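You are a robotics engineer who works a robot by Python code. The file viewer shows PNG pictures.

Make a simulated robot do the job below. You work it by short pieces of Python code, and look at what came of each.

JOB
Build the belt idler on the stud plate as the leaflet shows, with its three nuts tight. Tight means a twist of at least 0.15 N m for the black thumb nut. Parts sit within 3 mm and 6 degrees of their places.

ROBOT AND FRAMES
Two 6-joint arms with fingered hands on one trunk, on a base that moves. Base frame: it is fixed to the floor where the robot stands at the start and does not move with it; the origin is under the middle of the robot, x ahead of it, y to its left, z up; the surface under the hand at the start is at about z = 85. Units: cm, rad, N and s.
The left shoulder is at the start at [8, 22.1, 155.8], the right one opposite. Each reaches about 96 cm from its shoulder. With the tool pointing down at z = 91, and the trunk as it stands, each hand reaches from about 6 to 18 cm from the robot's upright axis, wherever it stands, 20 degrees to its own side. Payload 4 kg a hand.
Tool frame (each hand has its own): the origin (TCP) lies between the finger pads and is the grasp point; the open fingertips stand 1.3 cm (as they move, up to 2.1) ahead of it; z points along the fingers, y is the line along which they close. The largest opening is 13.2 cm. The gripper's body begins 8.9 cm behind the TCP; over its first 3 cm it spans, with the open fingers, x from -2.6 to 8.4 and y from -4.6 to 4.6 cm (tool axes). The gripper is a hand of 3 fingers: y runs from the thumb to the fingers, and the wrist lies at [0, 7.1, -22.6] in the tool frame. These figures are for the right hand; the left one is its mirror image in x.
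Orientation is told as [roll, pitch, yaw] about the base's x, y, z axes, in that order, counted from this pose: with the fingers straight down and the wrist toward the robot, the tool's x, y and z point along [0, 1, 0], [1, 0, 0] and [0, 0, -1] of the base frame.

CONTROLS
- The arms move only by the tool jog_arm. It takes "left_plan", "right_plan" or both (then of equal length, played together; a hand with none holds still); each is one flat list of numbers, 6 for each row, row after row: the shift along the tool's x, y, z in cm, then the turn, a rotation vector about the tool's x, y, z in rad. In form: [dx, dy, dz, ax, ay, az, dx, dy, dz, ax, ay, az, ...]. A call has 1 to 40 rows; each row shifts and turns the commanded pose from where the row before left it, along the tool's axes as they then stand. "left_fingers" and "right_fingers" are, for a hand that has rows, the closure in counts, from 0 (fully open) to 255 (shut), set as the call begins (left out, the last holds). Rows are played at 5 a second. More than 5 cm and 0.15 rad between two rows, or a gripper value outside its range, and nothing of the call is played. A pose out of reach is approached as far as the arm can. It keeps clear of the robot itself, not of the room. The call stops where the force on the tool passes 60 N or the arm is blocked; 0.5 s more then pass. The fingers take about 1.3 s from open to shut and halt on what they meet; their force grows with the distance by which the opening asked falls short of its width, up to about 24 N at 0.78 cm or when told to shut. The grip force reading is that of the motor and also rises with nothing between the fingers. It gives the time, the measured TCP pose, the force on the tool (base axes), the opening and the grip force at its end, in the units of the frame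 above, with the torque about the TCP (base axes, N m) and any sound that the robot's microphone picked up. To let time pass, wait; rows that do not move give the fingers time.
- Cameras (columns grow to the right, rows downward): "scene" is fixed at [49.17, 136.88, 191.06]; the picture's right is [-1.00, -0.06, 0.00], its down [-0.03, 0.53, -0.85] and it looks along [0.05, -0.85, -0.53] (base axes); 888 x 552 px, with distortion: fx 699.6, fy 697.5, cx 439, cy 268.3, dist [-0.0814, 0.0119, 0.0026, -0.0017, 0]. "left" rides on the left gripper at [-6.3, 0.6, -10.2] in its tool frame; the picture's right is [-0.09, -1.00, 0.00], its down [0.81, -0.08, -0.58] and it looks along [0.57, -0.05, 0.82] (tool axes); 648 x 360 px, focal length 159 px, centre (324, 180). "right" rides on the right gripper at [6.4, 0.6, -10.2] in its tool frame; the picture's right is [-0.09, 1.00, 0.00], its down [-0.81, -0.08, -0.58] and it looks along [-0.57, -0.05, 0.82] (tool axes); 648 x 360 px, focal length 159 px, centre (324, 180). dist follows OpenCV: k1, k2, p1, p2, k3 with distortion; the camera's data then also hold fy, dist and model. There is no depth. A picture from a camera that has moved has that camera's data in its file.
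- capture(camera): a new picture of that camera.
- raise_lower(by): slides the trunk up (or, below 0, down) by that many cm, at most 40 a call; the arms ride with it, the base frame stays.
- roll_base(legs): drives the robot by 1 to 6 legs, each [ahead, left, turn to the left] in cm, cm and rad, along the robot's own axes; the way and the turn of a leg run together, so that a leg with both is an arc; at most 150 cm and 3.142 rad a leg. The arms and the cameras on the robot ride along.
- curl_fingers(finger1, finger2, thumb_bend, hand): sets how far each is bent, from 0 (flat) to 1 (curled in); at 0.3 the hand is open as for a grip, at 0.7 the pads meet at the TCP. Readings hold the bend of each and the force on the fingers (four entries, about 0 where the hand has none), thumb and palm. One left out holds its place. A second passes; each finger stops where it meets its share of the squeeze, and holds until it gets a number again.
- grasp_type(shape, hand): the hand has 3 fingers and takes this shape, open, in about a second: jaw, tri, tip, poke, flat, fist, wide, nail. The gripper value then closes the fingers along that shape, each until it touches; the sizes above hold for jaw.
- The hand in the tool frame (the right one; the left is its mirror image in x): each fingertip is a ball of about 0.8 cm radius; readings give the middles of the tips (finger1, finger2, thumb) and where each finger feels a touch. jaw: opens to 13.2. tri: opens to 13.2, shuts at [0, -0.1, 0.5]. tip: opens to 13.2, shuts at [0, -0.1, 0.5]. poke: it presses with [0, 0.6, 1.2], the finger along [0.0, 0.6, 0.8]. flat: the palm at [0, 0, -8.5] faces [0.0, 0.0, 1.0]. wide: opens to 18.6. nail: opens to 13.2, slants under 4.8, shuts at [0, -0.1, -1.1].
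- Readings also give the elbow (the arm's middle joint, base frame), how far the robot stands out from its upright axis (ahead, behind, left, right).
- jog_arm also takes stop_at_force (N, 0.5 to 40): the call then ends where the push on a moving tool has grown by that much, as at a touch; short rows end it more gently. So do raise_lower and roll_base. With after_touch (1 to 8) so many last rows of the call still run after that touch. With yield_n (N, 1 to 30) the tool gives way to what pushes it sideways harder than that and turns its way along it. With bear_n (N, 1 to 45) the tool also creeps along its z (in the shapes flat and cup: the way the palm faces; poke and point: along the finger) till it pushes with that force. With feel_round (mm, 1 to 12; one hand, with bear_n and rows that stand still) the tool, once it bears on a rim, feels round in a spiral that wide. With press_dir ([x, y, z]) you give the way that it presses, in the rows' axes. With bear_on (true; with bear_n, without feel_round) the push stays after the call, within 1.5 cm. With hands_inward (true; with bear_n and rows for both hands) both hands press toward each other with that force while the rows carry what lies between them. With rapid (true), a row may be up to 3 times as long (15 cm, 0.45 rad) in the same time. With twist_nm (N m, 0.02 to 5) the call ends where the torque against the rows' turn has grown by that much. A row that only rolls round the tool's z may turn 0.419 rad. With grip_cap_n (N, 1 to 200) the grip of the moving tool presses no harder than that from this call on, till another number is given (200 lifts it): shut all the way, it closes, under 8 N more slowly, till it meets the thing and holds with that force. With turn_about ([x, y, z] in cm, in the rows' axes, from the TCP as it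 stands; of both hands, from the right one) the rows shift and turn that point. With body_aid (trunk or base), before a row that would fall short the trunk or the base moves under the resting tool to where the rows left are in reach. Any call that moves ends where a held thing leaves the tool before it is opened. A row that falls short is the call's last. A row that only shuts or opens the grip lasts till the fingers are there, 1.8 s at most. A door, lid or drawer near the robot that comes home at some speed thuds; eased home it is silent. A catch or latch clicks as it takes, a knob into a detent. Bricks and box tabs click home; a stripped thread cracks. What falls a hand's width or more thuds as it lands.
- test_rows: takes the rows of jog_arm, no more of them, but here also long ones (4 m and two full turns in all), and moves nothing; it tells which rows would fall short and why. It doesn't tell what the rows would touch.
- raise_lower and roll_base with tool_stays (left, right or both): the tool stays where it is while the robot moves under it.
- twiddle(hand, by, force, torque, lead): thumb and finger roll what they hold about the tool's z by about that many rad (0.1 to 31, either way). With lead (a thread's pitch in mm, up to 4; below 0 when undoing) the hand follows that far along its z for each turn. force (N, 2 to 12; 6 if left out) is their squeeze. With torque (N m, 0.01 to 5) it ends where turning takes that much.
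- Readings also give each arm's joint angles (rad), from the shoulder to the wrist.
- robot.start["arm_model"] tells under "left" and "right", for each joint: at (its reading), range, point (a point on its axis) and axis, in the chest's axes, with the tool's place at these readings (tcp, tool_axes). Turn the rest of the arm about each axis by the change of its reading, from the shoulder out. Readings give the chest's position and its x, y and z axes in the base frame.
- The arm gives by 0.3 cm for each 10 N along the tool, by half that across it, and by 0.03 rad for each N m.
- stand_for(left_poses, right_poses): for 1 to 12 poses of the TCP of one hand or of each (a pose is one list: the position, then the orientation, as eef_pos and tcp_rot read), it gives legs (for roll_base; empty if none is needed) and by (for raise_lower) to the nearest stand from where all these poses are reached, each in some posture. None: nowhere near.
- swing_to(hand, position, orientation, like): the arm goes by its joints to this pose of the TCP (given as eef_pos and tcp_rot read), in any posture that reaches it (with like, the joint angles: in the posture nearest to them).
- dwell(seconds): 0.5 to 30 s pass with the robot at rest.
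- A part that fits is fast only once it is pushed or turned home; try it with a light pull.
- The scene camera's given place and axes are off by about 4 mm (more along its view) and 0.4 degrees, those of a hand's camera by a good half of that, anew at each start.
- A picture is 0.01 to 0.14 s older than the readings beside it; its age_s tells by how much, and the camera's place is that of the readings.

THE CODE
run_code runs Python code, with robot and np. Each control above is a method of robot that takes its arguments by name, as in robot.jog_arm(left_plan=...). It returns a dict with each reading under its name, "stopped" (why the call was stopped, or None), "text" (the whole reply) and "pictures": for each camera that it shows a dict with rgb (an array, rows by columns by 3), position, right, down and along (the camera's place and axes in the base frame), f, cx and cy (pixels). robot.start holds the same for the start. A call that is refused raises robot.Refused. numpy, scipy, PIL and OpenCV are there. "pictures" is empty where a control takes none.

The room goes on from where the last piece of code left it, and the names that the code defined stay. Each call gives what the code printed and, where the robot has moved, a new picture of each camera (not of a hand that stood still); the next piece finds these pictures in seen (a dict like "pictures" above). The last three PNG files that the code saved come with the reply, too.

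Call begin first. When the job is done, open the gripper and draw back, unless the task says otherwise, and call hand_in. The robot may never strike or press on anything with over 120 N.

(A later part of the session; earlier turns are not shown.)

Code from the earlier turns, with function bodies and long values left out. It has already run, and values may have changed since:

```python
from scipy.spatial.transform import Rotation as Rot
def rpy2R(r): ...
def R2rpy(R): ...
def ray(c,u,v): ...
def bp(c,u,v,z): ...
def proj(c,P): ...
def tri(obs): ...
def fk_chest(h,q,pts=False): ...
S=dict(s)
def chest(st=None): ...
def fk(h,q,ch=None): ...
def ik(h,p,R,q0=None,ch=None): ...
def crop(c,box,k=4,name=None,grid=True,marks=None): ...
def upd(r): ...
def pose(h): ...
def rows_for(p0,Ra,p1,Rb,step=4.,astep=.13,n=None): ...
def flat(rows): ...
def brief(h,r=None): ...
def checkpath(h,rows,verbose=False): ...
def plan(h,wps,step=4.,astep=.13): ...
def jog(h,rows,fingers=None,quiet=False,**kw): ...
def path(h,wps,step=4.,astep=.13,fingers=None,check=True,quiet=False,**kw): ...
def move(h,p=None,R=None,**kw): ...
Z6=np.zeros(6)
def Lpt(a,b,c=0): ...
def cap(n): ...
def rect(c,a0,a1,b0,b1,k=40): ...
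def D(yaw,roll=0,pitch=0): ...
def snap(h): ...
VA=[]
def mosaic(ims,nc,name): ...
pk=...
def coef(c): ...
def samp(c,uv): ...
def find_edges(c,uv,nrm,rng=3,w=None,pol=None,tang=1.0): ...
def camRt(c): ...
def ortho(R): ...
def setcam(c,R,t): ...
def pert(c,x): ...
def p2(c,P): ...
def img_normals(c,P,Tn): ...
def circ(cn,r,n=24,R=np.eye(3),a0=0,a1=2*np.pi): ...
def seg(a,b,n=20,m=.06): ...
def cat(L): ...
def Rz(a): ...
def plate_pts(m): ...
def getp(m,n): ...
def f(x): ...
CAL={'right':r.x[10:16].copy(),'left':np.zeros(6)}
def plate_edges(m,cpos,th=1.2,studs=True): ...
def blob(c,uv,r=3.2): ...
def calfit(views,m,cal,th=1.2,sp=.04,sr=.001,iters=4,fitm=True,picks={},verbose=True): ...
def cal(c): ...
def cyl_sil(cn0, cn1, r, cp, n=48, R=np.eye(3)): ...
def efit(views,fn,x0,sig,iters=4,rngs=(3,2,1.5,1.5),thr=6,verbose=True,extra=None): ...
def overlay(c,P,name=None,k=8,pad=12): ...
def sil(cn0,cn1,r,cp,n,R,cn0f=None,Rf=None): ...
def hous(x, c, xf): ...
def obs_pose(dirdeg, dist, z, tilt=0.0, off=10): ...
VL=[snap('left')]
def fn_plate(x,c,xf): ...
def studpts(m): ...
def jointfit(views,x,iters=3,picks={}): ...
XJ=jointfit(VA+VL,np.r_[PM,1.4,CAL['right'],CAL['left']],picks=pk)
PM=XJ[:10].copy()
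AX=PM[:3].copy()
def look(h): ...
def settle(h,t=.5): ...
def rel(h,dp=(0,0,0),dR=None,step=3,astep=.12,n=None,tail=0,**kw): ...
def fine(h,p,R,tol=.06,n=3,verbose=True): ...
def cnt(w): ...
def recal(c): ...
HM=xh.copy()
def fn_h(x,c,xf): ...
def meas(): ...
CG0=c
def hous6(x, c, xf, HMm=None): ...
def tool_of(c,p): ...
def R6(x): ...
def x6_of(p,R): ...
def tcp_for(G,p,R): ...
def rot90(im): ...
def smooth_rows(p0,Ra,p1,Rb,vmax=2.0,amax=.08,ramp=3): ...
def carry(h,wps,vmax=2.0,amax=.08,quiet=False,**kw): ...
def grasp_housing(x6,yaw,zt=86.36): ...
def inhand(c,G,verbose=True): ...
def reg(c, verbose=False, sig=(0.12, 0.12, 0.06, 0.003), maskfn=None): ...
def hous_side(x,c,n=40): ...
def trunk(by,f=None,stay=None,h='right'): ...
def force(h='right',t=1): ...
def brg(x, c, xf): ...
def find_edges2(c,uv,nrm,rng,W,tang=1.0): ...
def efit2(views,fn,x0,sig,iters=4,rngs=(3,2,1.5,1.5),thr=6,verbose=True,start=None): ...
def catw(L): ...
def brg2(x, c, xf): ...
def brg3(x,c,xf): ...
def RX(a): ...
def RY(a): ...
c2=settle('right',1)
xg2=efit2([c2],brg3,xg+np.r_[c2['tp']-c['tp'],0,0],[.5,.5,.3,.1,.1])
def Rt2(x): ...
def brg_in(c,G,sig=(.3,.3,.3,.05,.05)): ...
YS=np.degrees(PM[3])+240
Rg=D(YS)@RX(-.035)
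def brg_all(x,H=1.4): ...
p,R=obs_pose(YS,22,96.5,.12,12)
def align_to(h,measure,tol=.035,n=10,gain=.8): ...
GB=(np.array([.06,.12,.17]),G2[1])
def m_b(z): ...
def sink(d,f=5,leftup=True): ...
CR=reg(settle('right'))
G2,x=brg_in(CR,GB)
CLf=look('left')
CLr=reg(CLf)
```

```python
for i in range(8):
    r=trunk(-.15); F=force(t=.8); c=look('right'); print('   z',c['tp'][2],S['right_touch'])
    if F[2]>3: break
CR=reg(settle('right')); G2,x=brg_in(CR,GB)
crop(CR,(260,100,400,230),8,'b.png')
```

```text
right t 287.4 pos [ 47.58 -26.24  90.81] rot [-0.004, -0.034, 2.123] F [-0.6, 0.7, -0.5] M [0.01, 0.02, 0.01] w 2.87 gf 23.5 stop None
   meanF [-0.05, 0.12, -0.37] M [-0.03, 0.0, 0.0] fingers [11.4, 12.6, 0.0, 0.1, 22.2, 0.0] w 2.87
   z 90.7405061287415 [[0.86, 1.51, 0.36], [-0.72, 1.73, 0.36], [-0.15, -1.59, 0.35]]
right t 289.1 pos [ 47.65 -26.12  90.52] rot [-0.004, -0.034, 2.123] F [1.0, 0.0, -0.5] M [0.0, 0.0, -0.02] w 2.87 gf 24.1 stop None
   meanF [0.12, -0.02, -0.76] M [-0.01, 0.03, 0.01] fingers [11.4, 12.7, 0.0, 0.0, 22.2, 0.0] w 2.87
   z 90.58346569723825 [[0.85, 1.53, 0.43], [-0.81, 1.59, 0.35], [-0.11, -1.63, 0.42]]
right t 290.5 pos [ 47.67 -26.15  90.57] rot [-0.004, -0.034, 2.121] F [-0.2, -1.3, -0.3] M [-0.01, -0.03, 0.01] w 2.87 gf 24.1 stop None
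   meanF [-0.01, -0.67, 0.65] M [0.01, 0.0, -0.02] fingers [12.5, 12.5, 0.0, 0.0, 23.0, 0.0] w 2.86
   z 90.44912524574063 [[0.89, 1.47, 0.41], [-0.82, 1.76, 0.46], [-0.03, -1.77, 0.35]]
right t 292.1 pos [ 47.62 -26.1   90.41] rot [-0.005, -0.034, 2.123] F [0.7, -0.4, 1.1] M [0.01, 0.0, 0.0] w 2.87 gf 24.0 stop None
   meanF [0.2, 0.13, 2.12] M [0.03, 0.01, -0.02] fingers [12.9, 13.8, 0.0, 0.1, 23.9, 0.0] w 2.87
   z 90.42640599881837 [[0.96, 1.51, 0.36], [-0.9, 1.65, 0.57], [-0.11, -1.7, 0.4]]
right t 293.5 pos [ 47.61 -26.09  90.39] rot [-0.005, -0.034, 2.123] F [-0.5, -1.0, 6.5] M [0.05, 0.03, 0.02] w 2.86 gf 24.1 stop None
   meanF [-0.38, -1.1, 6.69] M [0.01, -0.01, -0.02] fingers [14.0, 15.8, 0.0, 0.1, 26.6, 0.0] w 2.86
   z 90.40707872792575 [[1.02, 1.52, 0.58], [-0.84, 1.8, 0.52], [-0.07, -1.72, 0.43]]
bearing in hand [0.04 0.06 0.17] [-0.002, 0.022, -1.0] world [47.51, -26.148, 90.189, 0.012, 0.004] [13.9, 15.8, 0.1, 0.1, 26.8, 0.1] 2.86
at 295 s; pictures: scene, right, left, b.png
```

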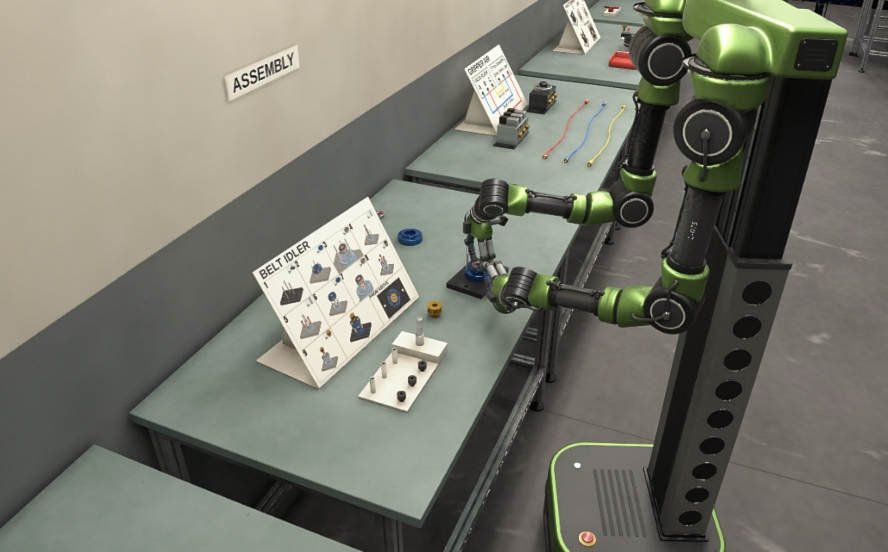

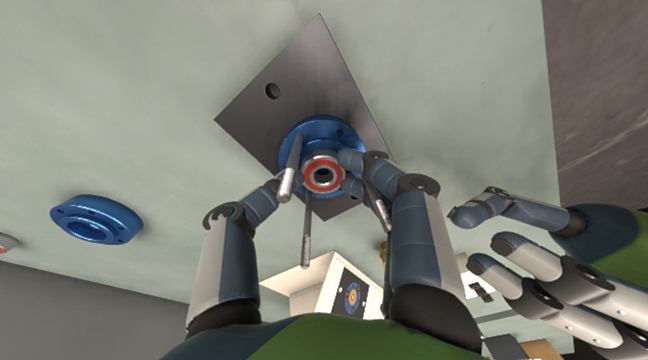

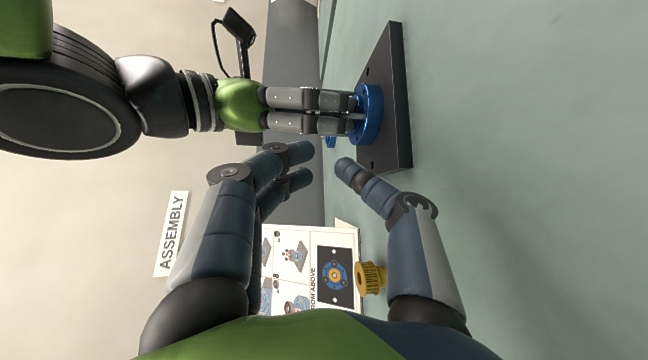

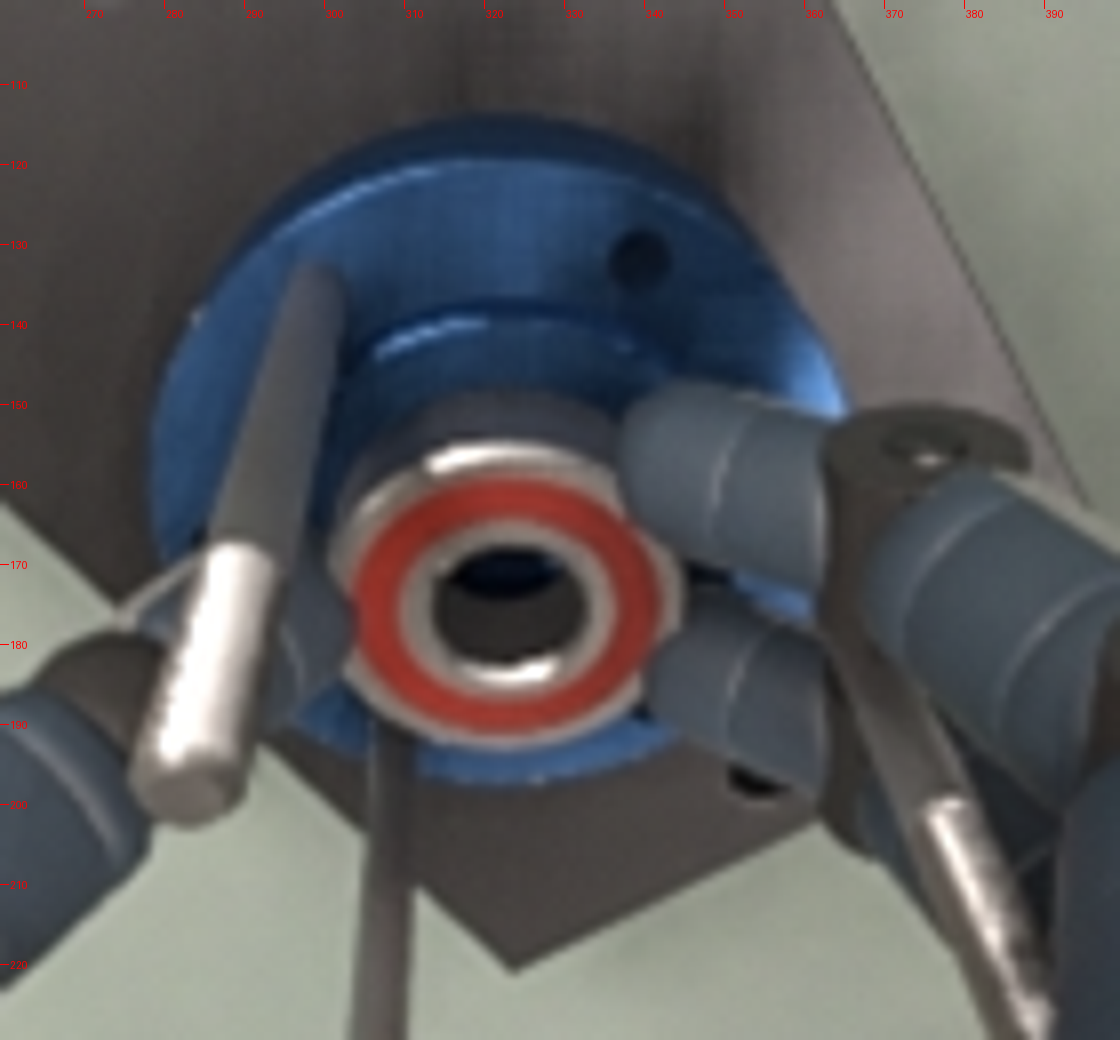

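```python
trunk(.1); force()
r=jog('right',[Z6]*3,fingers=cnt(4.3)); force(); print([l for l in r['text'].split('\n') if 'heard' in l])
CR=reg(settle('right')); x=efit2([CR],brg3,[AX[0],AX[1],90.1,0,0],[.3,.3,1,.05,.05])
crop(CR,(260,100,400,230),8,'b.png')
```

```text
right t 295.5 pos [ 47.62 -26.1   90.39] rot [-0.005, -0.034, 2.123] F [0.0, 0.0, 4.3] M [0.0, -0.01, 0.03] w 2.86 gf 24.4 stop None
   meanF [-0.12, 0.74, 4.26] M [0.04, -0.01, -0.04] fingers [13.4, 15.1, 0.0, 0.0, 25.8, 0.0] w 2.86
right t 298.4 pos [ 47.61 -26.14  90.43] rot [-0.004, -0.034, 2.123] F [1.1, 0.5, 0.1] M [0.02, 0.0, -0.02] w 4.38 gf 0.1 stop None
   meanF [-0.08, 0.25, 0.39] M [-0.02, 0.01, 0.0] fingers [0.0, 0.2, 0.0, 0.1, 0.1, 0.0] w 4.38
[]
fit [47.461, -26.161, 89.244, 0.005, -0.018] 
 sd [0.024, 0.014, 0.048, 0.012, 0.012] n 64 / 64 cost 2.3
at 300 s; pictures: scene, right, b.png
```

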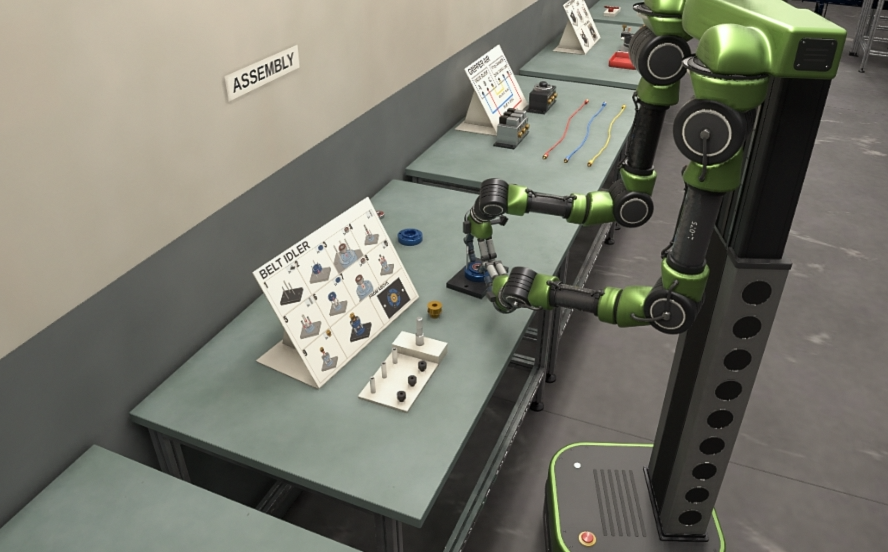

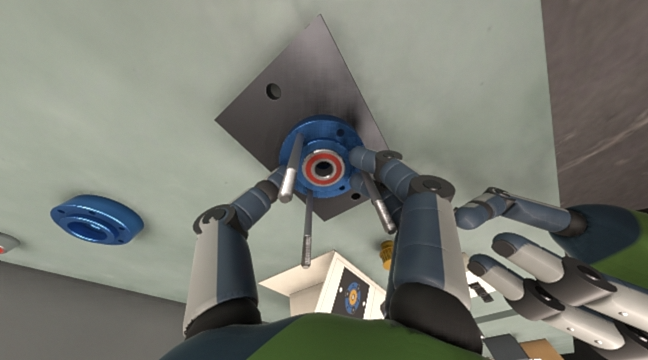

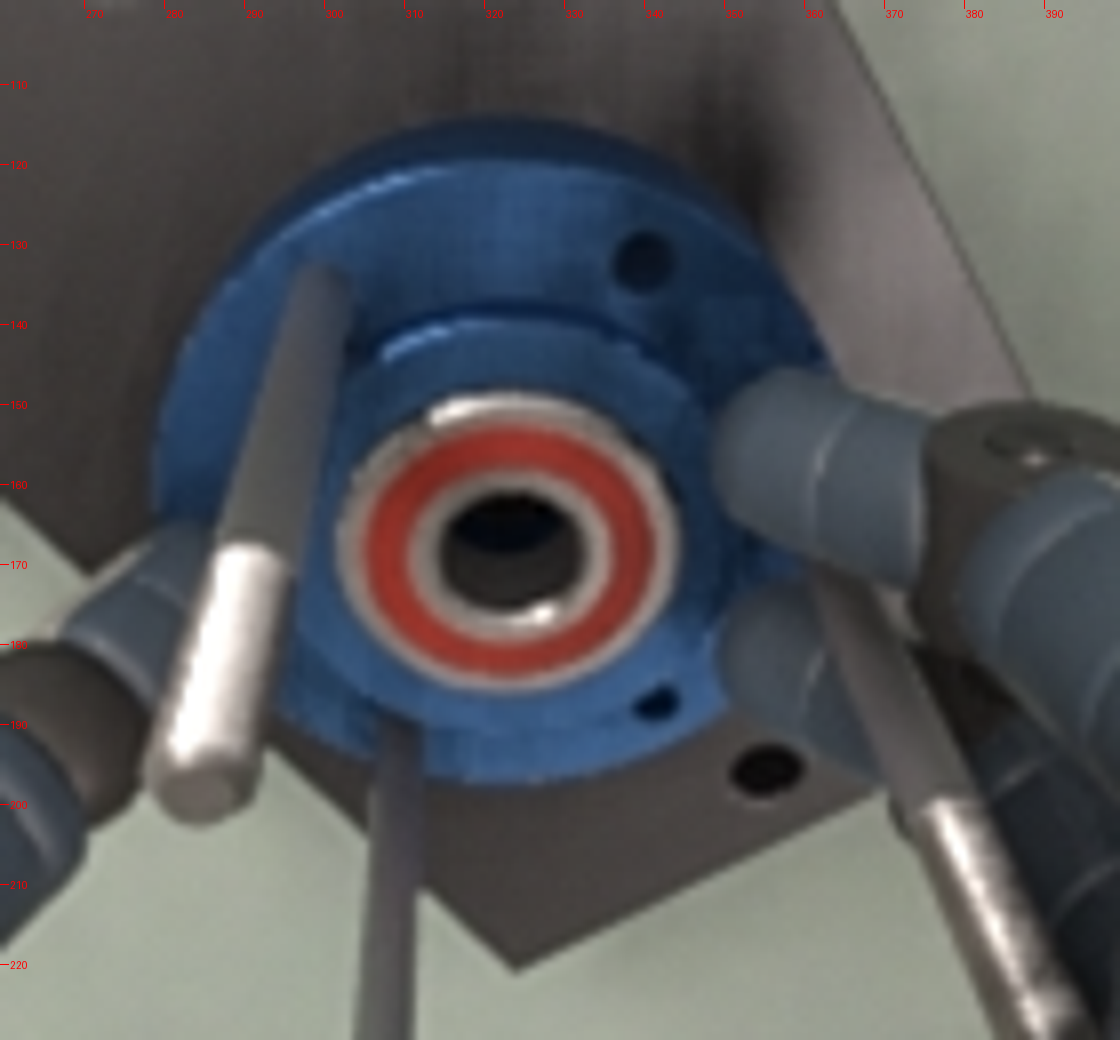

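```python
trunk(.9); r=jog('right',[Z6]*3,fingers=cnt(1.2)); force()
for i in range(10):
    r=trunk(-.4 if i==0 else -.15); F=force(t=.8); c=look('right'); print('   z',c['tp'][2])
    if F[2]>10: break
trunk(1); jog('right',[Z6]*3,fingers=cnt(4.3)); force()
CR=reg(settle('right')); x=efit2([CR],brg3,[AX[0],AX[1],89.1,0,0],[.3,.3,1,.05,.05])
trunk(7,6)
p,R=pose('left'); carry('left',[(p-[0,0,7.5],None)],vmax=1,quiet=True)
CLr=reg(settle('left'))
rot90(crop(CLr,(330,70,400,160),12,grid=False,marks=p2(CLr,circ([AX[0],AX[1],88.87],1.75)[0]))).save('a.png')
```

```text
right t 300.7 pos [ 47.57 -26.23  91.25] rot [-0.004, -0.034, 2.123] F [-0.2, 0.2, -0.6] M [0.01, -0.01, 0.01] w 4.38 gf 0.0 stop None
right t 302.8 pos [ 47.6  -26.21  91.27] rot [-0.004, -0.034, 2.121] F [1.3, 1.1, -0.7] M [-0.01, -0.01, 0.0] w 1.15 gf 0.0 stop None
   meanF [0.22, 0.46, -0.27] M [0.02, 0.0, -0.04] fingers [0.0, 0.3, 0.0, 0.0, 0.0, 0.1] w 1.07
right t 304.6 pos [ 47.66 -26.26  90.79] rot [-0.004, -0.034, 2.123] F [0.1, -0.4, 0.8] M [-0.02, 0.01, 0.0] w 1.07 gf 0.0 stop None
   meanF [0.1, 0.08, 0.33] M [0.0, 0.02, -0.02] fingers [0.1, 0.4, 0.0, 0.0, 0.1, 0.0] w 1.07
   z 90.83881428479411
right t 306.2 pos [ 47.6  -26.25  90.71] rot [-0.004, -0.034, 2.121] F [-0.4, 0.2, -0.4] M [0.01, -0.03, 0.0] w 1.08 gf 0.0 stop None
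   meanF [0.44, -0.45, 0.41] M [-0.02, 0.0, 0.01] fingers [0.0, 0.0, 0.0, 0.0, 0.9, 0.1] w 1.13
   z 90.68516896188517
right t 307.9 pos [ 47.54 -26.15  90.68] rot [-0.004, -0.034, 2.123] F [0.2, 0.9, 2.7] M [-0.02, 0.0, 0.04] w 1.14 gf 0.1 stop None
   meanF [-0.19, 0.25, 3.51] M [0.01, 0.04, 0.0] fingers [0.4, 2.7, 0.0, 0.0, 0.8, 0.0] w 1.32
   z 90.67877111506199
right t 309.7 pos [ 47.55 -26.17  90.69] rot [-0.004, -0.034, 2.123] F [-0.4, 0.9, 7.0] M [-0.03, 0.07, -0.03] w 1.08 gf 0.0 stop None
   meanF [-0.36, 0.44, 6.7] M [0.03, 0.09, -0.02] fingers [5.0, 1.8, 0.0, 0.0, 0.3, 0.0] w 1.27
   z 90.68196481925577
right t 311.0 pos [ 47.55 -26.16  90.68] rot [-0.004, -0.035, 2.123] F [-0.9, 0.2, 8.2] M [0.06, 0.1, -0.02] w 1.28 gf 0.1 stop None
   meanF [-1.21, 0.85, 9.06] M [0.05, 0.05, -0.02] fingers [5.4, 1.9, 0.1, 0.0, 2.2, 0.1] w 1.06
   z 90.67982295564828
right t 312.6 pos [ 47.54 -26.14  90.66] rot [-0.005, -0.037, 2.12] F [-1.2, 1.6, 13.6] M [0.13, 0.12, 0.0] w 1.29 gf 0.1 stop None
   meanF [-1.6, 0.69, 13.17] M [0.15, 0.09, 0.05] fingers [5.3, 7.6, 0.0, 0.0, 0.9, 0.0] w 1.17
   z 90.66234660557112
right t 314.3 pos [ 47.55 -26.07  91.12] rot [-0.003, -0.036, 2.121] F [0.2, 0.3, 0.5] M [-0.01, -0.04, -0.03] w 1.28 gf 0.1 stop None
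right t 315.4 pos [ 47.58 -26.02  91.14] rot [-0.003, -0.036, 2.121] F [-0.2, 0.5, 0.2] M [-0.02, 0.04, 0.01] w 4.3 gf 0.1 stop None
   meanF [0.23, -0.1, 0.22] M [0.02, 0.0, 0.0] fingers [0.1, 0.0, 0.0, 0.1, 0.1, 0.1] w 4.3
fit [47.464, -26.12, 89.264, 0.015, -0.017] 
 sd [0.025, 0.015, 0.053, 0.014, 0.014] n 64 / 64 cost 2.4
right t 322.0 pos [ 47.55 -26.14  98.04] rot [-0.003, -0.036, 2.121] F [0.2, 0.4, 0.3] M [0.01, 0.0, -0.03] w 4.3 gf 0.2 stop None
at 325 s; pictures: scene, right, a.png
```

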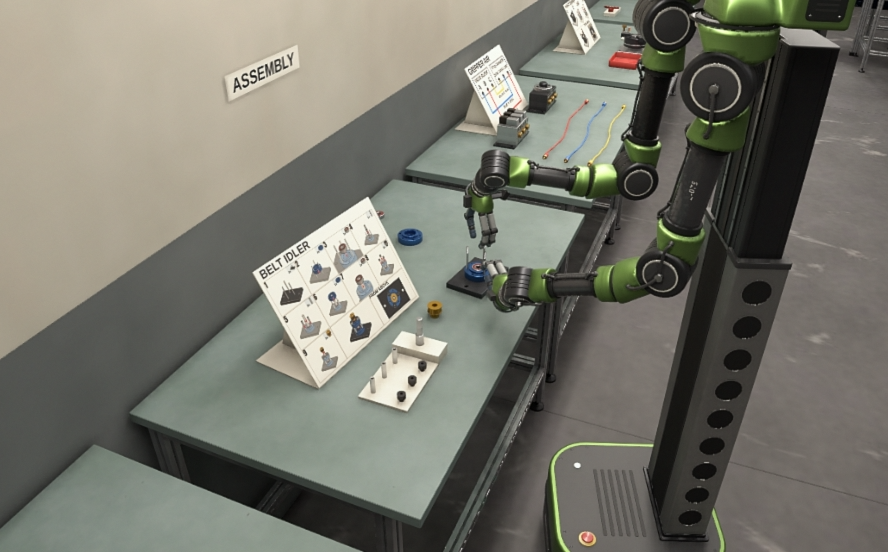

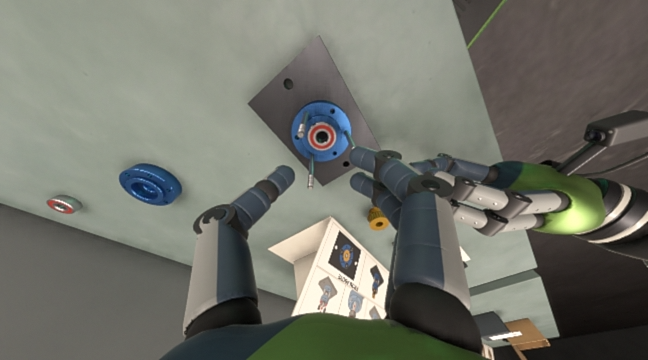

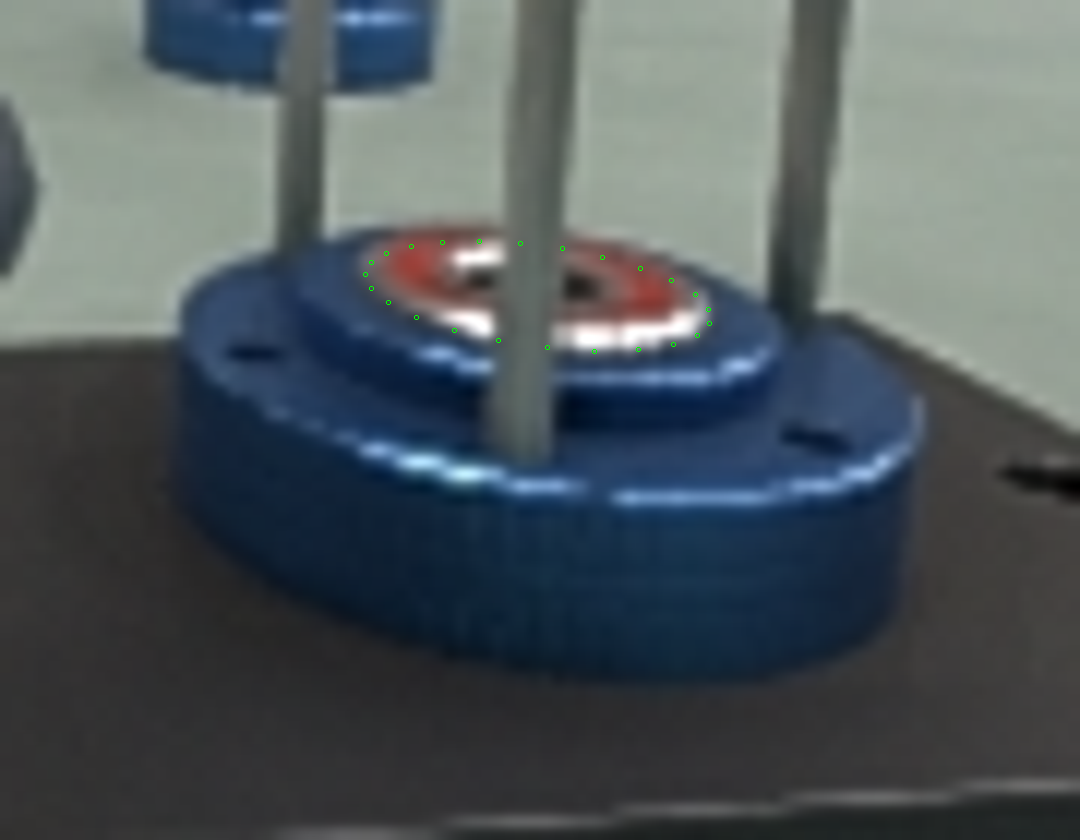

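```python
c=CG0; x6g=efit([c],hous6,np.r_[HM[:4],0,0],[.5,.5,.5,.1,.1,.1])
o=x6g[:3]; dv=o[:2]-c['position'][:2]; a=np.arctan2(dv[1],dv[0])
ms=[]
for dep in (0,1.0,1.2,1.4):
    ms.append(circ(o+[0,0,HM[9]-dep],1.76,5,a0=a-.9,a1=a+.9)[0])
crop(c,(290,155,355,215),16,'a.png',marks=p2(c,np.vstack(ms)))
for dep in np.arange(.6,1.8,.1):
    uv=p2(c,circ(o+[0,0,HM[9]-dep],1.76,15,a0=a-.7,a1=a+.7)[0]); print(round(dep,1),samp(c,uv).mean(0))
```

```text
fit [50.772, -55.797, 84.838, -3.084, 0.0, 0.001] 
 sd [0.007, 0.005, 0.008, 0.002, 0.002, 0.002] n 201 / 210 cost 53.9
0.6 [16.16 35.93 68.71]
0.7 [15.56 34.26 65.74]
0.8 [14.21 32.31 62.11]
0.9 [12.85 30.59 58.78]
1.0 [13.36 30.91 57.92]
1.1 [18.02 36.   62.21]
1.2 [23.2  41.75 67.72]
1.3 [24.25 43.3  69.71]
1.4 [24.36 44.02 71.22]
1.5 [25.03 45.48 73.74]
1.6 [25.5  47.13 76.89]
1.7 [25.28 48.67 80.45]
1.8 [29.47 55.37 89.68]
at 325 s; pictures: a.png
```

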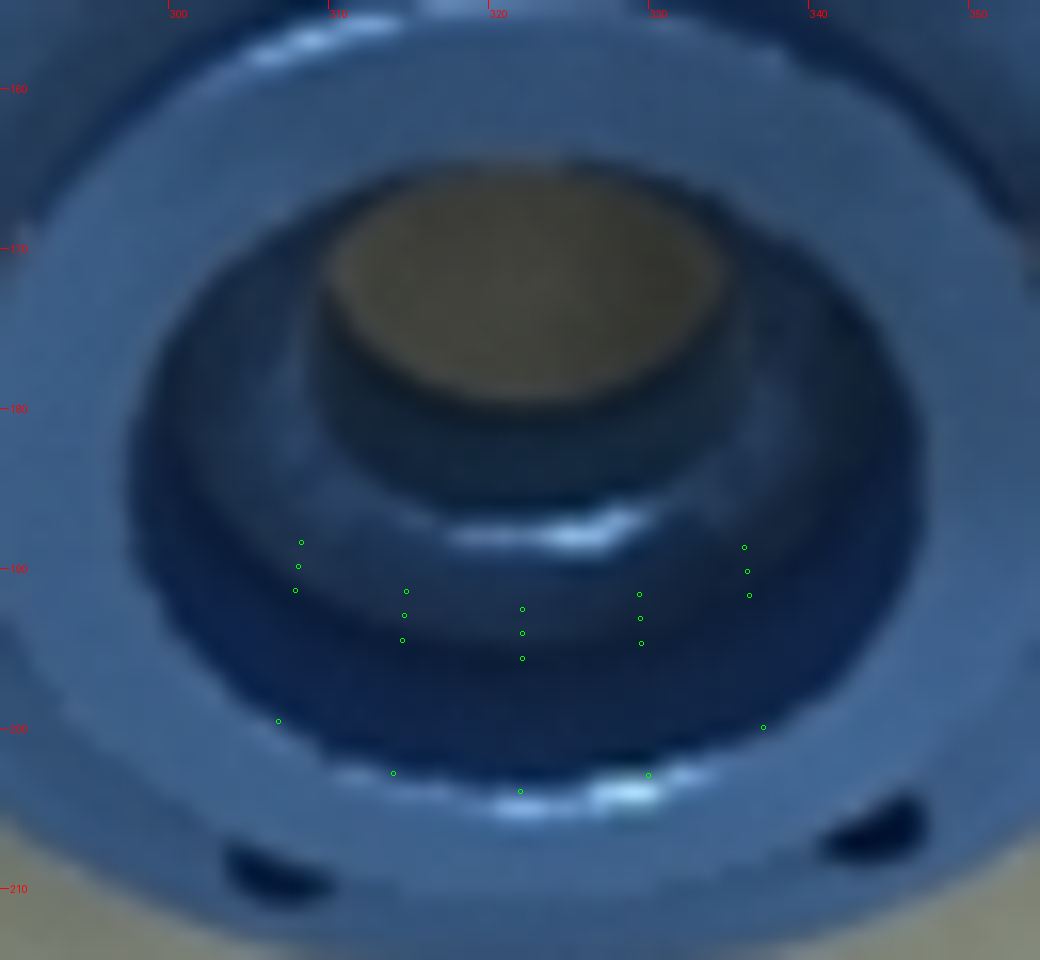

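```python
def jplan(h,qs,step=3.,astep=.12):
    p,R=pose(h); q0=np.array(S[h+'_joint angles']); rows=[]; pts=[]
    pf,Rf=fk(h,q0); dp=p-pf
    for q1 in qs:
        q1=np.array(q1); n=1
        while True:
            Ps=[fk(h,q0+(q1-q0)*k/n) for k in range(n+1)]
            if all(np.linalg.norm(Ps[k+1][0]-Ps[k][0])<step and np.linalg.norm(Rot.from_matrix(Ps[k][1].T@Ps[k+1][1]).as_rotvec())<astep for k in range(n)): break
            n+=2
        for pp,RR in Ps[1:]:
            pp=pp+dp; rows+=rows_for(p,R,pp,RR,n=1); p,R=pp,RR; pts.append((p,R))
        q0=q1
    return rows,pts
def jrun(h,rows,**kw):
    for i in range(0,len(rows),40):
        r=jog(h,rows[i:i+40],**kw)
        if r['stopped'] or 'out of reach' in r['text']: raise Exception(r['text'])
def yawrange(h,P,tz=None):
    c0,A=chest(); ch=(np.array([c0[0],c0[1],tz or c0[2]]),A); out=[]
    for yaw in range(-240,121,15):
        best=(None,9,-9)
        for q0 in ([0,.4,0,1.2,-.6,-1.3,-2],[0,.4,0,1.2,.6,-1.3,2]):
            q,e,m=ik(h,np.array(P,float),D(yaw),q0,ch)
            if e<.05 and m>best[2] and q[5]<0: best=(q,e,m)
        if best[2]>.05: out.append('%d(%.2f%s)'%(yaw,best[2],'+' if best[0][6]>0 else '-'))
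    return ' '.join(out)
carry('right',[([47.5,-26.2,101],None),([44,-52,101],D(100))],vmax=3,quiet=True)
for tz in (157,150,143):
  for P in ([47.5,-26,91],[47.5,-26,101],[72,22,88],[64,25,87],[60,4,93]):
    print(tz,P,yawrange('left',P,tz))
```

```text
157 [47.5, -26, 91] -240(0.20+) -210(0.54-) -195(0.45-) 90(0.38+) 105(0.55+) 120(0.20+)
157 [47.5, -26, 101] -240(0.10+) -210(0.35-) -195(0.67-) -180(0.82-) -165(0.69-) -150(0.58-) -135(0.40-) 30(0.18+) 45(0.55+) 60(0.66+) 75(0.78+) 90(0.76+) 105(0.45+) 120(0.10+)
157 [72, 22, 88] 
157 [64, 25, 87] -240(0.41+) -225(0.61+) -210(0.72+) -195(0.48+) -165(0.28-) -150(0.73-) -135(0.66-) -120(0.51-) 120(0.41+)
157 [60, 4, 93] -240(0.87+) -225(0.55+) -210(0.17+) -180(0.37-) -165(0.72-) -150(0.92-) -135(0.77-) -120(0.63-) -105(0.52-) -90(0.44-) 45(0.30+) 60(0.47+) 75(0.58+) 90(0.71+) 105(0.85+) 120(0.87+)
150 [47.5, -26, 91] -240(0.12+) -210(0.39-) -195(0.73-) -180(0.81-) -165(0.66-) -150(0.43-) 45(0.28+) 60(0.61+) 75(0.77+) 90(0.82+) 105(0.49+) 120(0.12+)
150 [47.5, -26, 101] -240(0.07+) -210(0.28-) -195(0.57-) -180(0.65-) -165(0.52-) -150(0.39-) -135(0.28-) -120(0.18-) -105(0.15-) 0(0.18+) 15(0.16+) 30(0.24+) 45(0.36+) 60(0.48+) 75(0.61+) 90(0.65+) 105(0.37+) 120(0.07+)
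150 [72, 22, 88] -225(0.44+) -210(0.60+) -195(0.32+) -165(0.32-) -150(0.61-) -135(0.44-)
150 [64, 25, 87] -240(0.77+) -225(0.92+) -210(0.70+) -195(0.35+) -165(0.18-) -150(0.56-) -135(0.88-) -120(0.83-) -105(0.69-) -90(0.57-) -75(0.48-) 75(0.42+) 90(0.52+) 105(0.64+) 120(0.77+)
150 [60, 4, 93] -240(0.74+) -225(0.45+) -210(0.12+) -180(0.30-) -165(0.61-) -150(0.74-) -135(0.60-) -120(0.45-) -105(0.32-) -90(0.19-) -75(0.10-) 30(0.06+) 45(0.14+) 60(0.26+) 75(0.39+) 90(0.53+) 105(0.67+) 120(0.74+)
143 [47.5, -26, 91] -240(0.08+) -210(0.31-) -195(0.61-) -180(0.72-) -165(0.59-) -150(0.47-) -135(0.36-) -120(0.29-) 15(0.30+) 30(0.33+) 45(0.43+) 60(0.55+) 75(0.68+) 90(0.69+) 105(0.40+) 120(0.08+)
143 [47.5, -26, 101] -210(0.23-) -195(0.49-) -180(0.50-) -165(0.38-) -150(0.25-) -135(0.13-) 30(0.09+) 45(0.21+) 60(0.34+) 75(0.46+) 90(0.57+) 105(0.31+)
143 [72, 22, 88] -240(0.74+) -225(0.87+) -210(0.57+) -195(0.23+) -165(0.23-) -150(0.57-) -135(0.87-) -120(0.74-) -105(0.56-) 105(0.56+) 120(0.74+)
143 [64, 25, 87] -240(0.60+) -225(0.74+) -210(0.58+) -195(0.27+) -165(0.13-) -150(0.46-) -135(0.75-) -120(0.66-) -105(0.51-) -90(0.37-) -75(0.25-) -60(0.14-) -45(0.06-) 60(0.10+) 75(0.20+) 90(0.32+) 105(0.45+) 120(0.60+)
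143 [60, 4, 93] -240(0.64+) -225(0.38+) -210(0.08+) -180(0.24-) -165(0.52-) -150(0.57-) -135(0.44-) -120(0.30-) -105(0.16-) 60(0.09+) 75(0.23+) 90(0.37+) 105(0.51+) 120(0.64+)
at 329 s; pictures: scene, right
```

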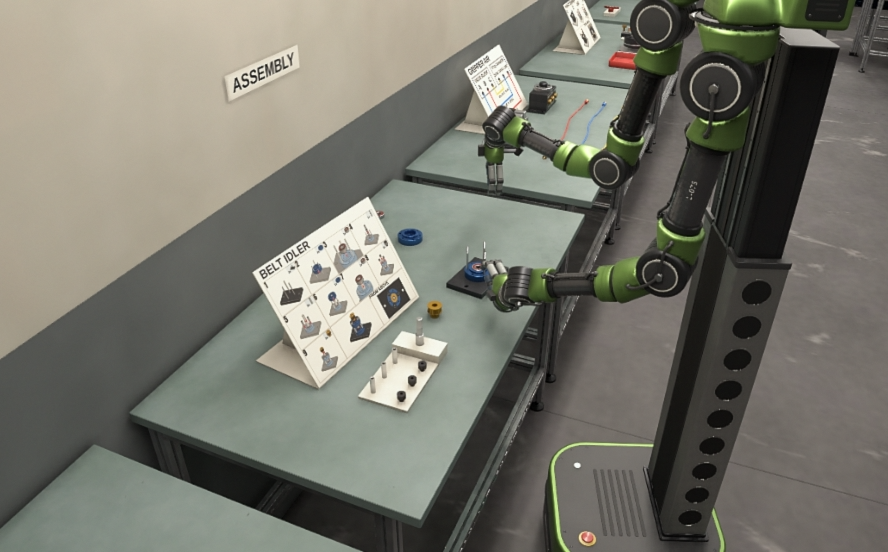

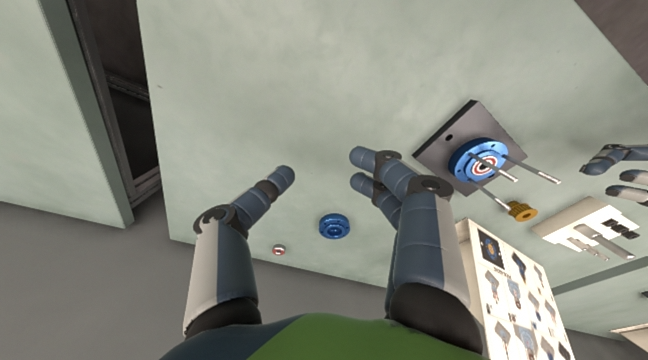

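```python
p,R=pose('left'); carry('left',[(p+[-3,6,12],None)],vmax=3,quiet=True)
q1,e,m=ik('left',np.array([45,-8,110.]),D(-160),[0,.4,0,1.2,-.6,-1.3,-2]); print(q1,e,m,S['left_joint angles'])
rows,pts=jplan('left',[q1])
for p,R in pts[::2]: print(p,R2rpy(R),'cam',p+R@[-8,0,-10])
print(robot.test_rows(left_plan=flat(rows))['text'])
```

```text
[-0.81  0.22  0.    1.78 -0.63 -1.66 -2.15] 2.95369272690196e-14 0.34695488238392547 [-0.377, -0.246, 0.0, 1.812, 0.616, -1.1, -1.007]
[ 41.64  -9.71 105.99] [ 0.43 -1.39 -1.73] cam [ 31.25  -2.3  107.05]
[ 41.07 -10.79 105.13] [ 0.64 -1.22 -2.08] cam [ 31.76  -2.06 106.25]
[ 40.74 -11.42 104.32] [ 0.66 -1.05 -2.24] cam [ 32.63  -1.62 105.82]
[ 40.69 -11.65 103.66] [ 0.62 -0.89 -2.35] cam [ 33.8   -1.08 105.85]
[ 40.93 -11.55 103.26] [ 0.56 -0.73 -2.43] cam [ 35.19  -0.54 106.39]
[ 41.44 -11.19 103.21] [ 0.49 -0.58 -2.51] cam [ 36.72  -0.07 107.47]
[ 42.15 -10.66 103.59] [ 0.4  -0.44 -2.57] cam [ 38.26   0.25 109.07]
[ 43.   -10.01 104.45] [ 0.31 -0.32 -2.63] cam [ 39.73   0.38 111.18]
[ 43.89  -9.33 105.8 ] [ 0.21 -0.2  -2.69] cam [ 41.     0.29 113.74]
[ 44.72  -8.67 107.64] [ 0.11 -0.09 -2.74] cam [ 41.99  -0.02 116.68]
[ 45.37  -8.06 109.93] [-0.   -0.   -2.79] cam [ 42.64  -0.54 119.93]
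every row is in reach
left fingertips at the last pose, as now bent (base frame): [[43.5, -7.2, 109.4], [44.3, -9.5, 109.5], [46.9, -7.3, 109.6]]
at 331 s; pictures: scene, left
```

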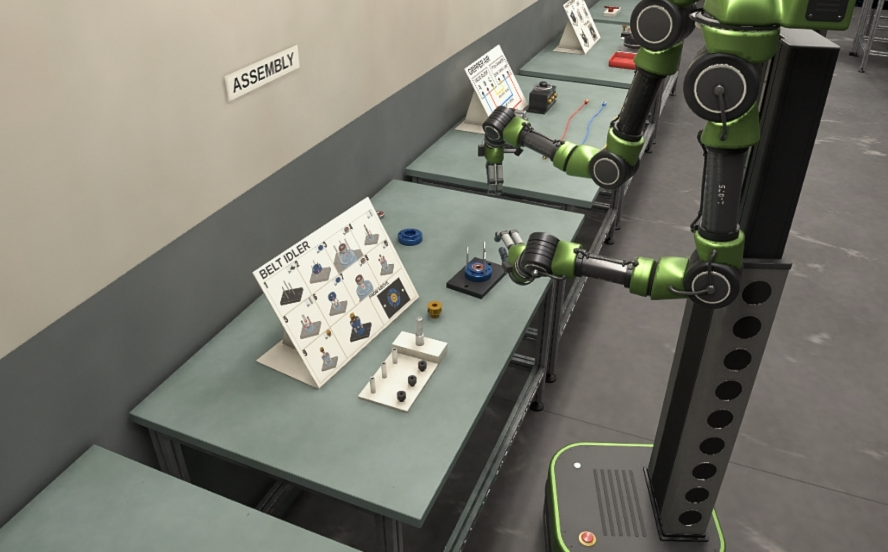

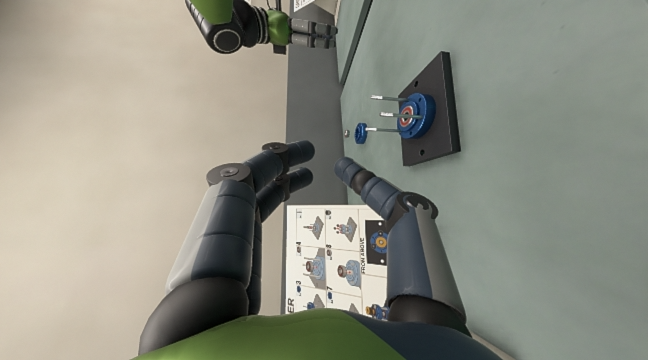

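```python
jrun('left',rows,fingers=0)
rel('right',(0,0,5),quiet=True)
trunk(-7.5)
VL2=[]
for p,yaw,rv in (([47.5,-26,100],-150,[0,0,0]),([47.5,-26,99],-180,[0,0,0]),([47.5,-26,99],-205,[0,0,0]),([47,-21,99],-180,[0,0,0]),([48,-27,101],-180,[0,-.35,0]),([46,-26,101],-175,[.3,0,0]),([49,-26,101],-175,[-.3,0,0])):
    Rr=D(yaw)@Rot.from_rotvec(rv).as_matrix()
    e,m,q=checkpath('left',plan('left',[(p,Rr)]))
    if e>.1 or m<.03: print('skip',p,yaw,rv,e,m); continue
    move('left',p,Rr,quiet=True); upd(robot.dwell(seconds=.5)); VL2.append(snap('left'))
mosaic([crop(c,(200,0,480,220),2,grid=False) for c in VL2],3,'a.png')
```

```text
left t 336.1 pos [ 45.52  -8.   109.81] rot [0.004, 0.004, -2.796] F [0.4, -0.5, -0.5] M [0.0, 0.02, 0.0] w 13.15 gf 0.1 stop None
right t 338.8 pos [ 44.01 -52.29  98.59] rot [0.0, 0.0, 1.747] F [-1.1, 0.0, -0.3] M [0.0, 0.02, -0.03] w 4.3 gf 0.0 stop None
at 353 s; pictures: scene, right, left, a.png
```

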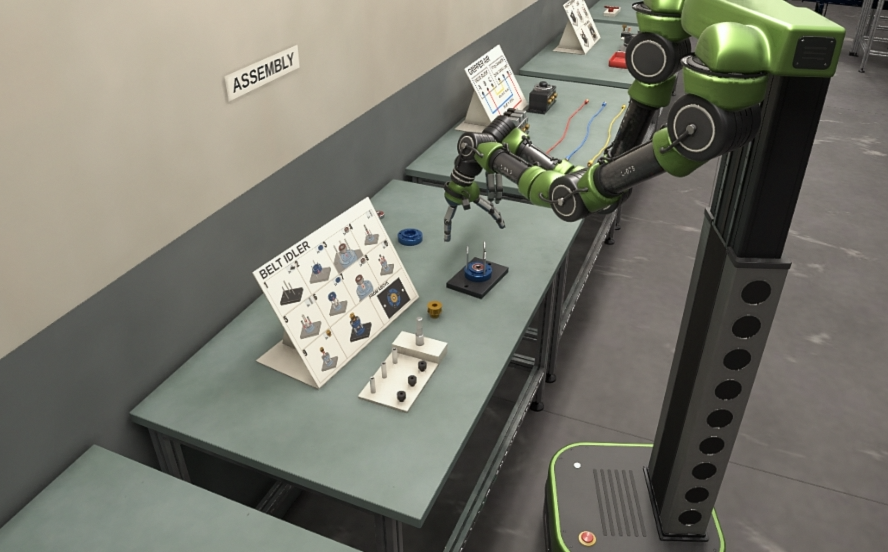

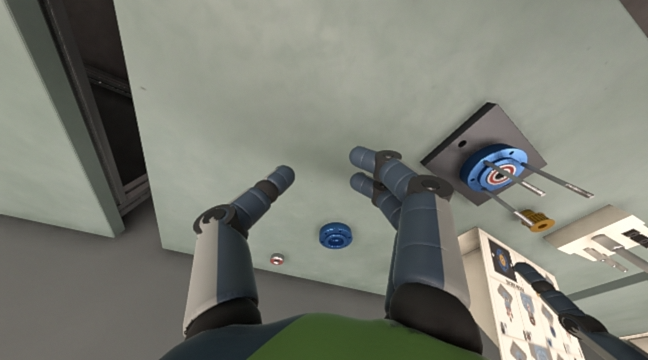

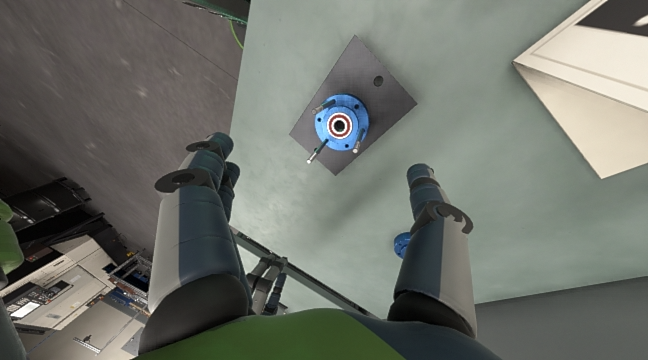

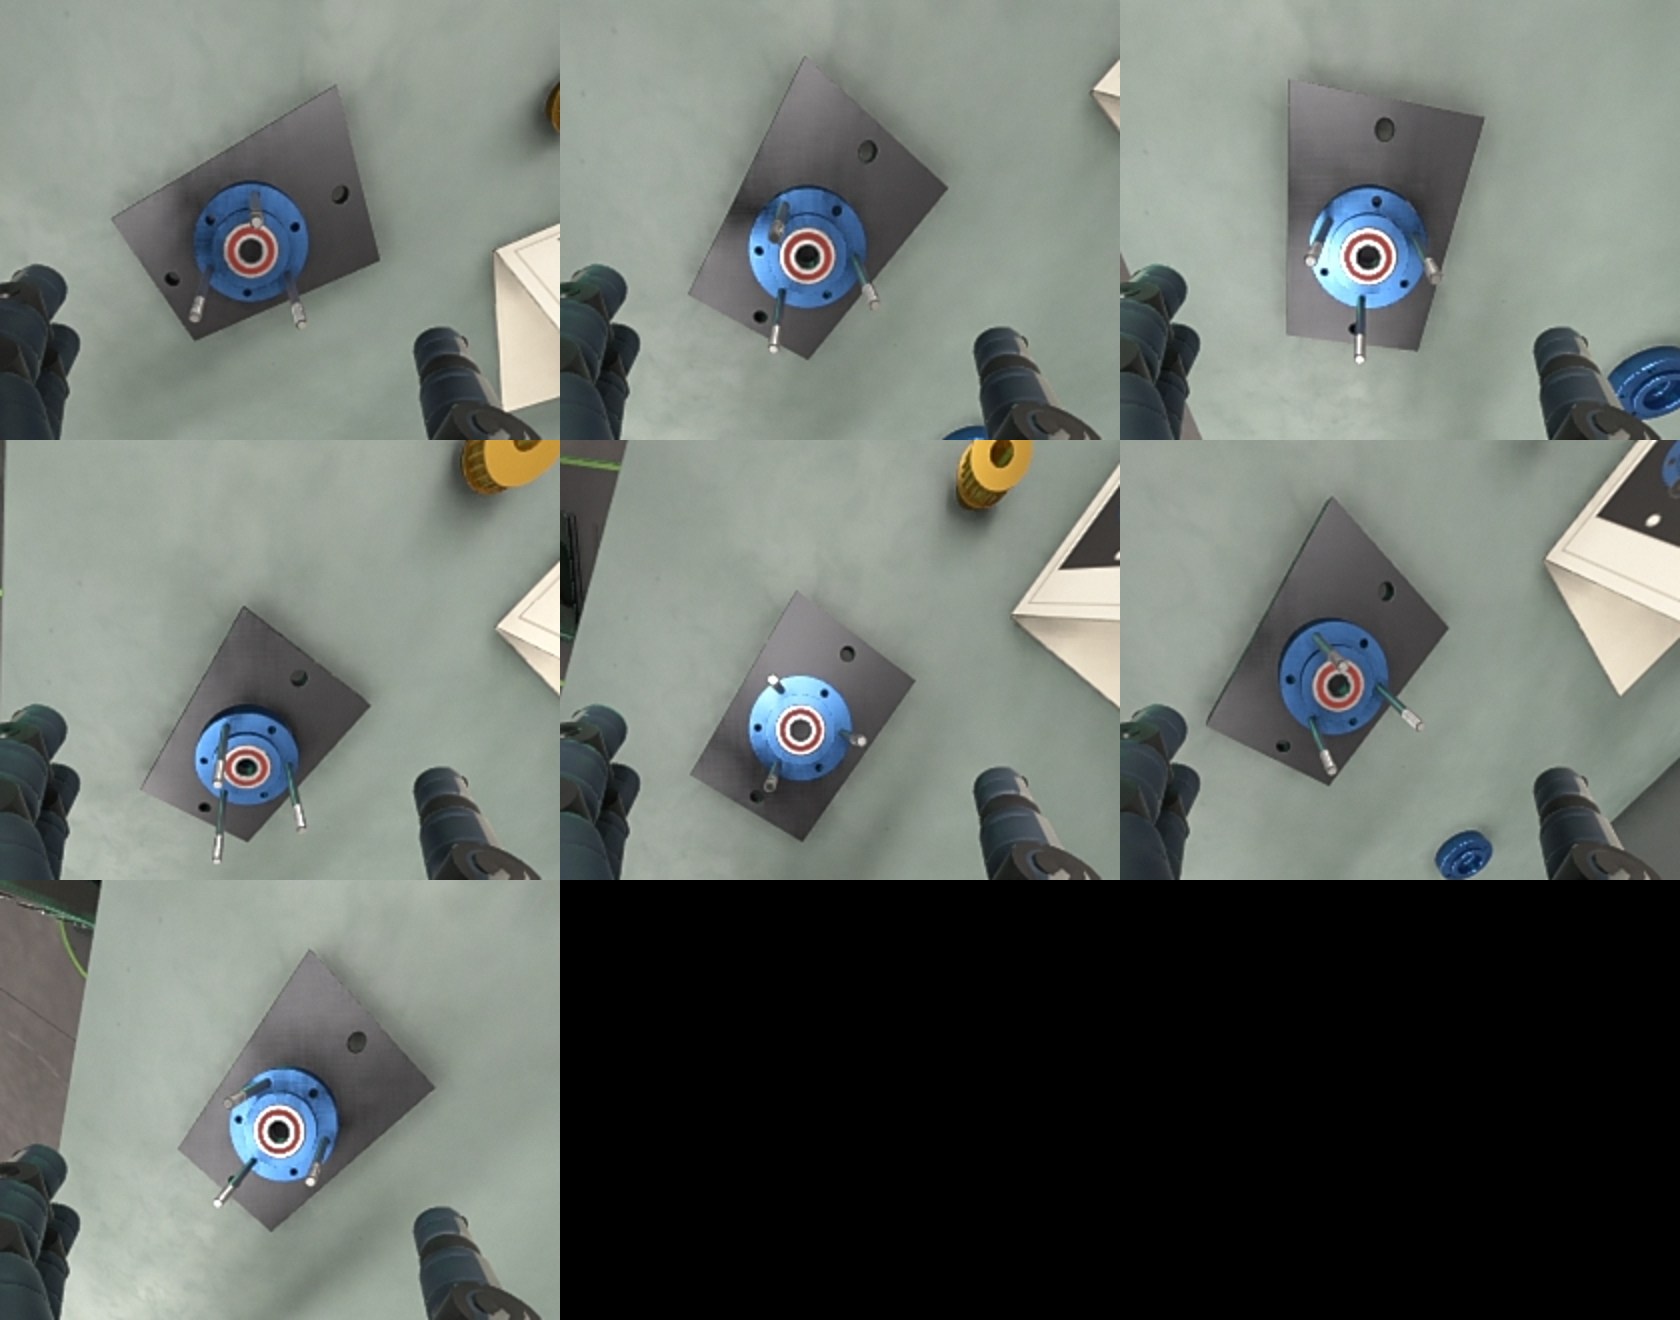

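```python
XJ2=jointfit(VA+VL+VL2,XJ[:23],picks=pk)
print(np.round(XJ2[23:].reshape(-1,6)*[1,1,1,100,100,100],2)[15:])
CAL['left']=XJ2[17:23].copy(); CAL['right']=XJ2[11:17].copy(); PM=XJ2[:10].copy(); AX=PM[:3].copy()
VT=[]
carry('left',[([47,-18,103],D(-165)),([58,4,103],D(-140))],vmax=4,amax=.12,quiet=True); VT.append(settle('left'))
```

```text
207.8 [47.5922, -26.0631, 86.4849, -2.066, 16.008, 11.0341, 6.6044, 0.5166, 3.1159, 9.2839, 1.4797, 0.1698, -0.2914, -0.2792, 0.0028, 0.0002, -0.0024, 0.039, 0.0996, 0.1716, -0.0019, 0.0053, 0.0016]
190.9 [47.5947, -26.0538, 86.539, -2.0647, 16.011, 11.0192, 6.6016, 0.5366, 3.114, 9.2785, 1.4383, 0.1676, -0.2639, -0.3105, 0.0027, 0.0009, -0.0033, -0.0632, 0.1087, 0.2305, -0.0017, 0.0075, 0.0013]
195.5 [47.5973, -26.053, 86.5359, -2.0648, 16.0113, 11.0183, 6.6019, 0.5383, 3.1139, 9.2783, 1.4342, 0.1682, -0.2644, -0.3062, 0.0026, 0.0008, -0.0031, -0.07, 0.1098, 0.2391, -0.0016, 0.0077, 0.0014]
sd [0.024, 0.018, 0.038, 0.002, 0.02, 0.015, 0.009, 0.004, 0.013, 0.039, 0.022, 0.037, 0.039, 0.044, 0.001, 0.001, 0.002, 0.051, 0.046, 0.045, 0.002, 0.002, 0.002]
[[-0.06 -0.04  0.03  0.05 -0.1  -0.02]
 [ 0.03 -0.01  0.03  0.    0.06  0.02]
 [ 0.    0.06  0.02 -0.1  -0.01  0.01]
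 [ 0.02  0.   -0.02 -0.    0.04 -0.02]
 [-0.07  0.    0.02 -0.02 -0.12 -0.05]
 [-0.04 -0.01 -0.03  0.03 -0.06 -0.  ]
 [ 0.09 -0.02  0.06  0.02  0.12  0.09]]
at 358 s; pictures: scene, left
```

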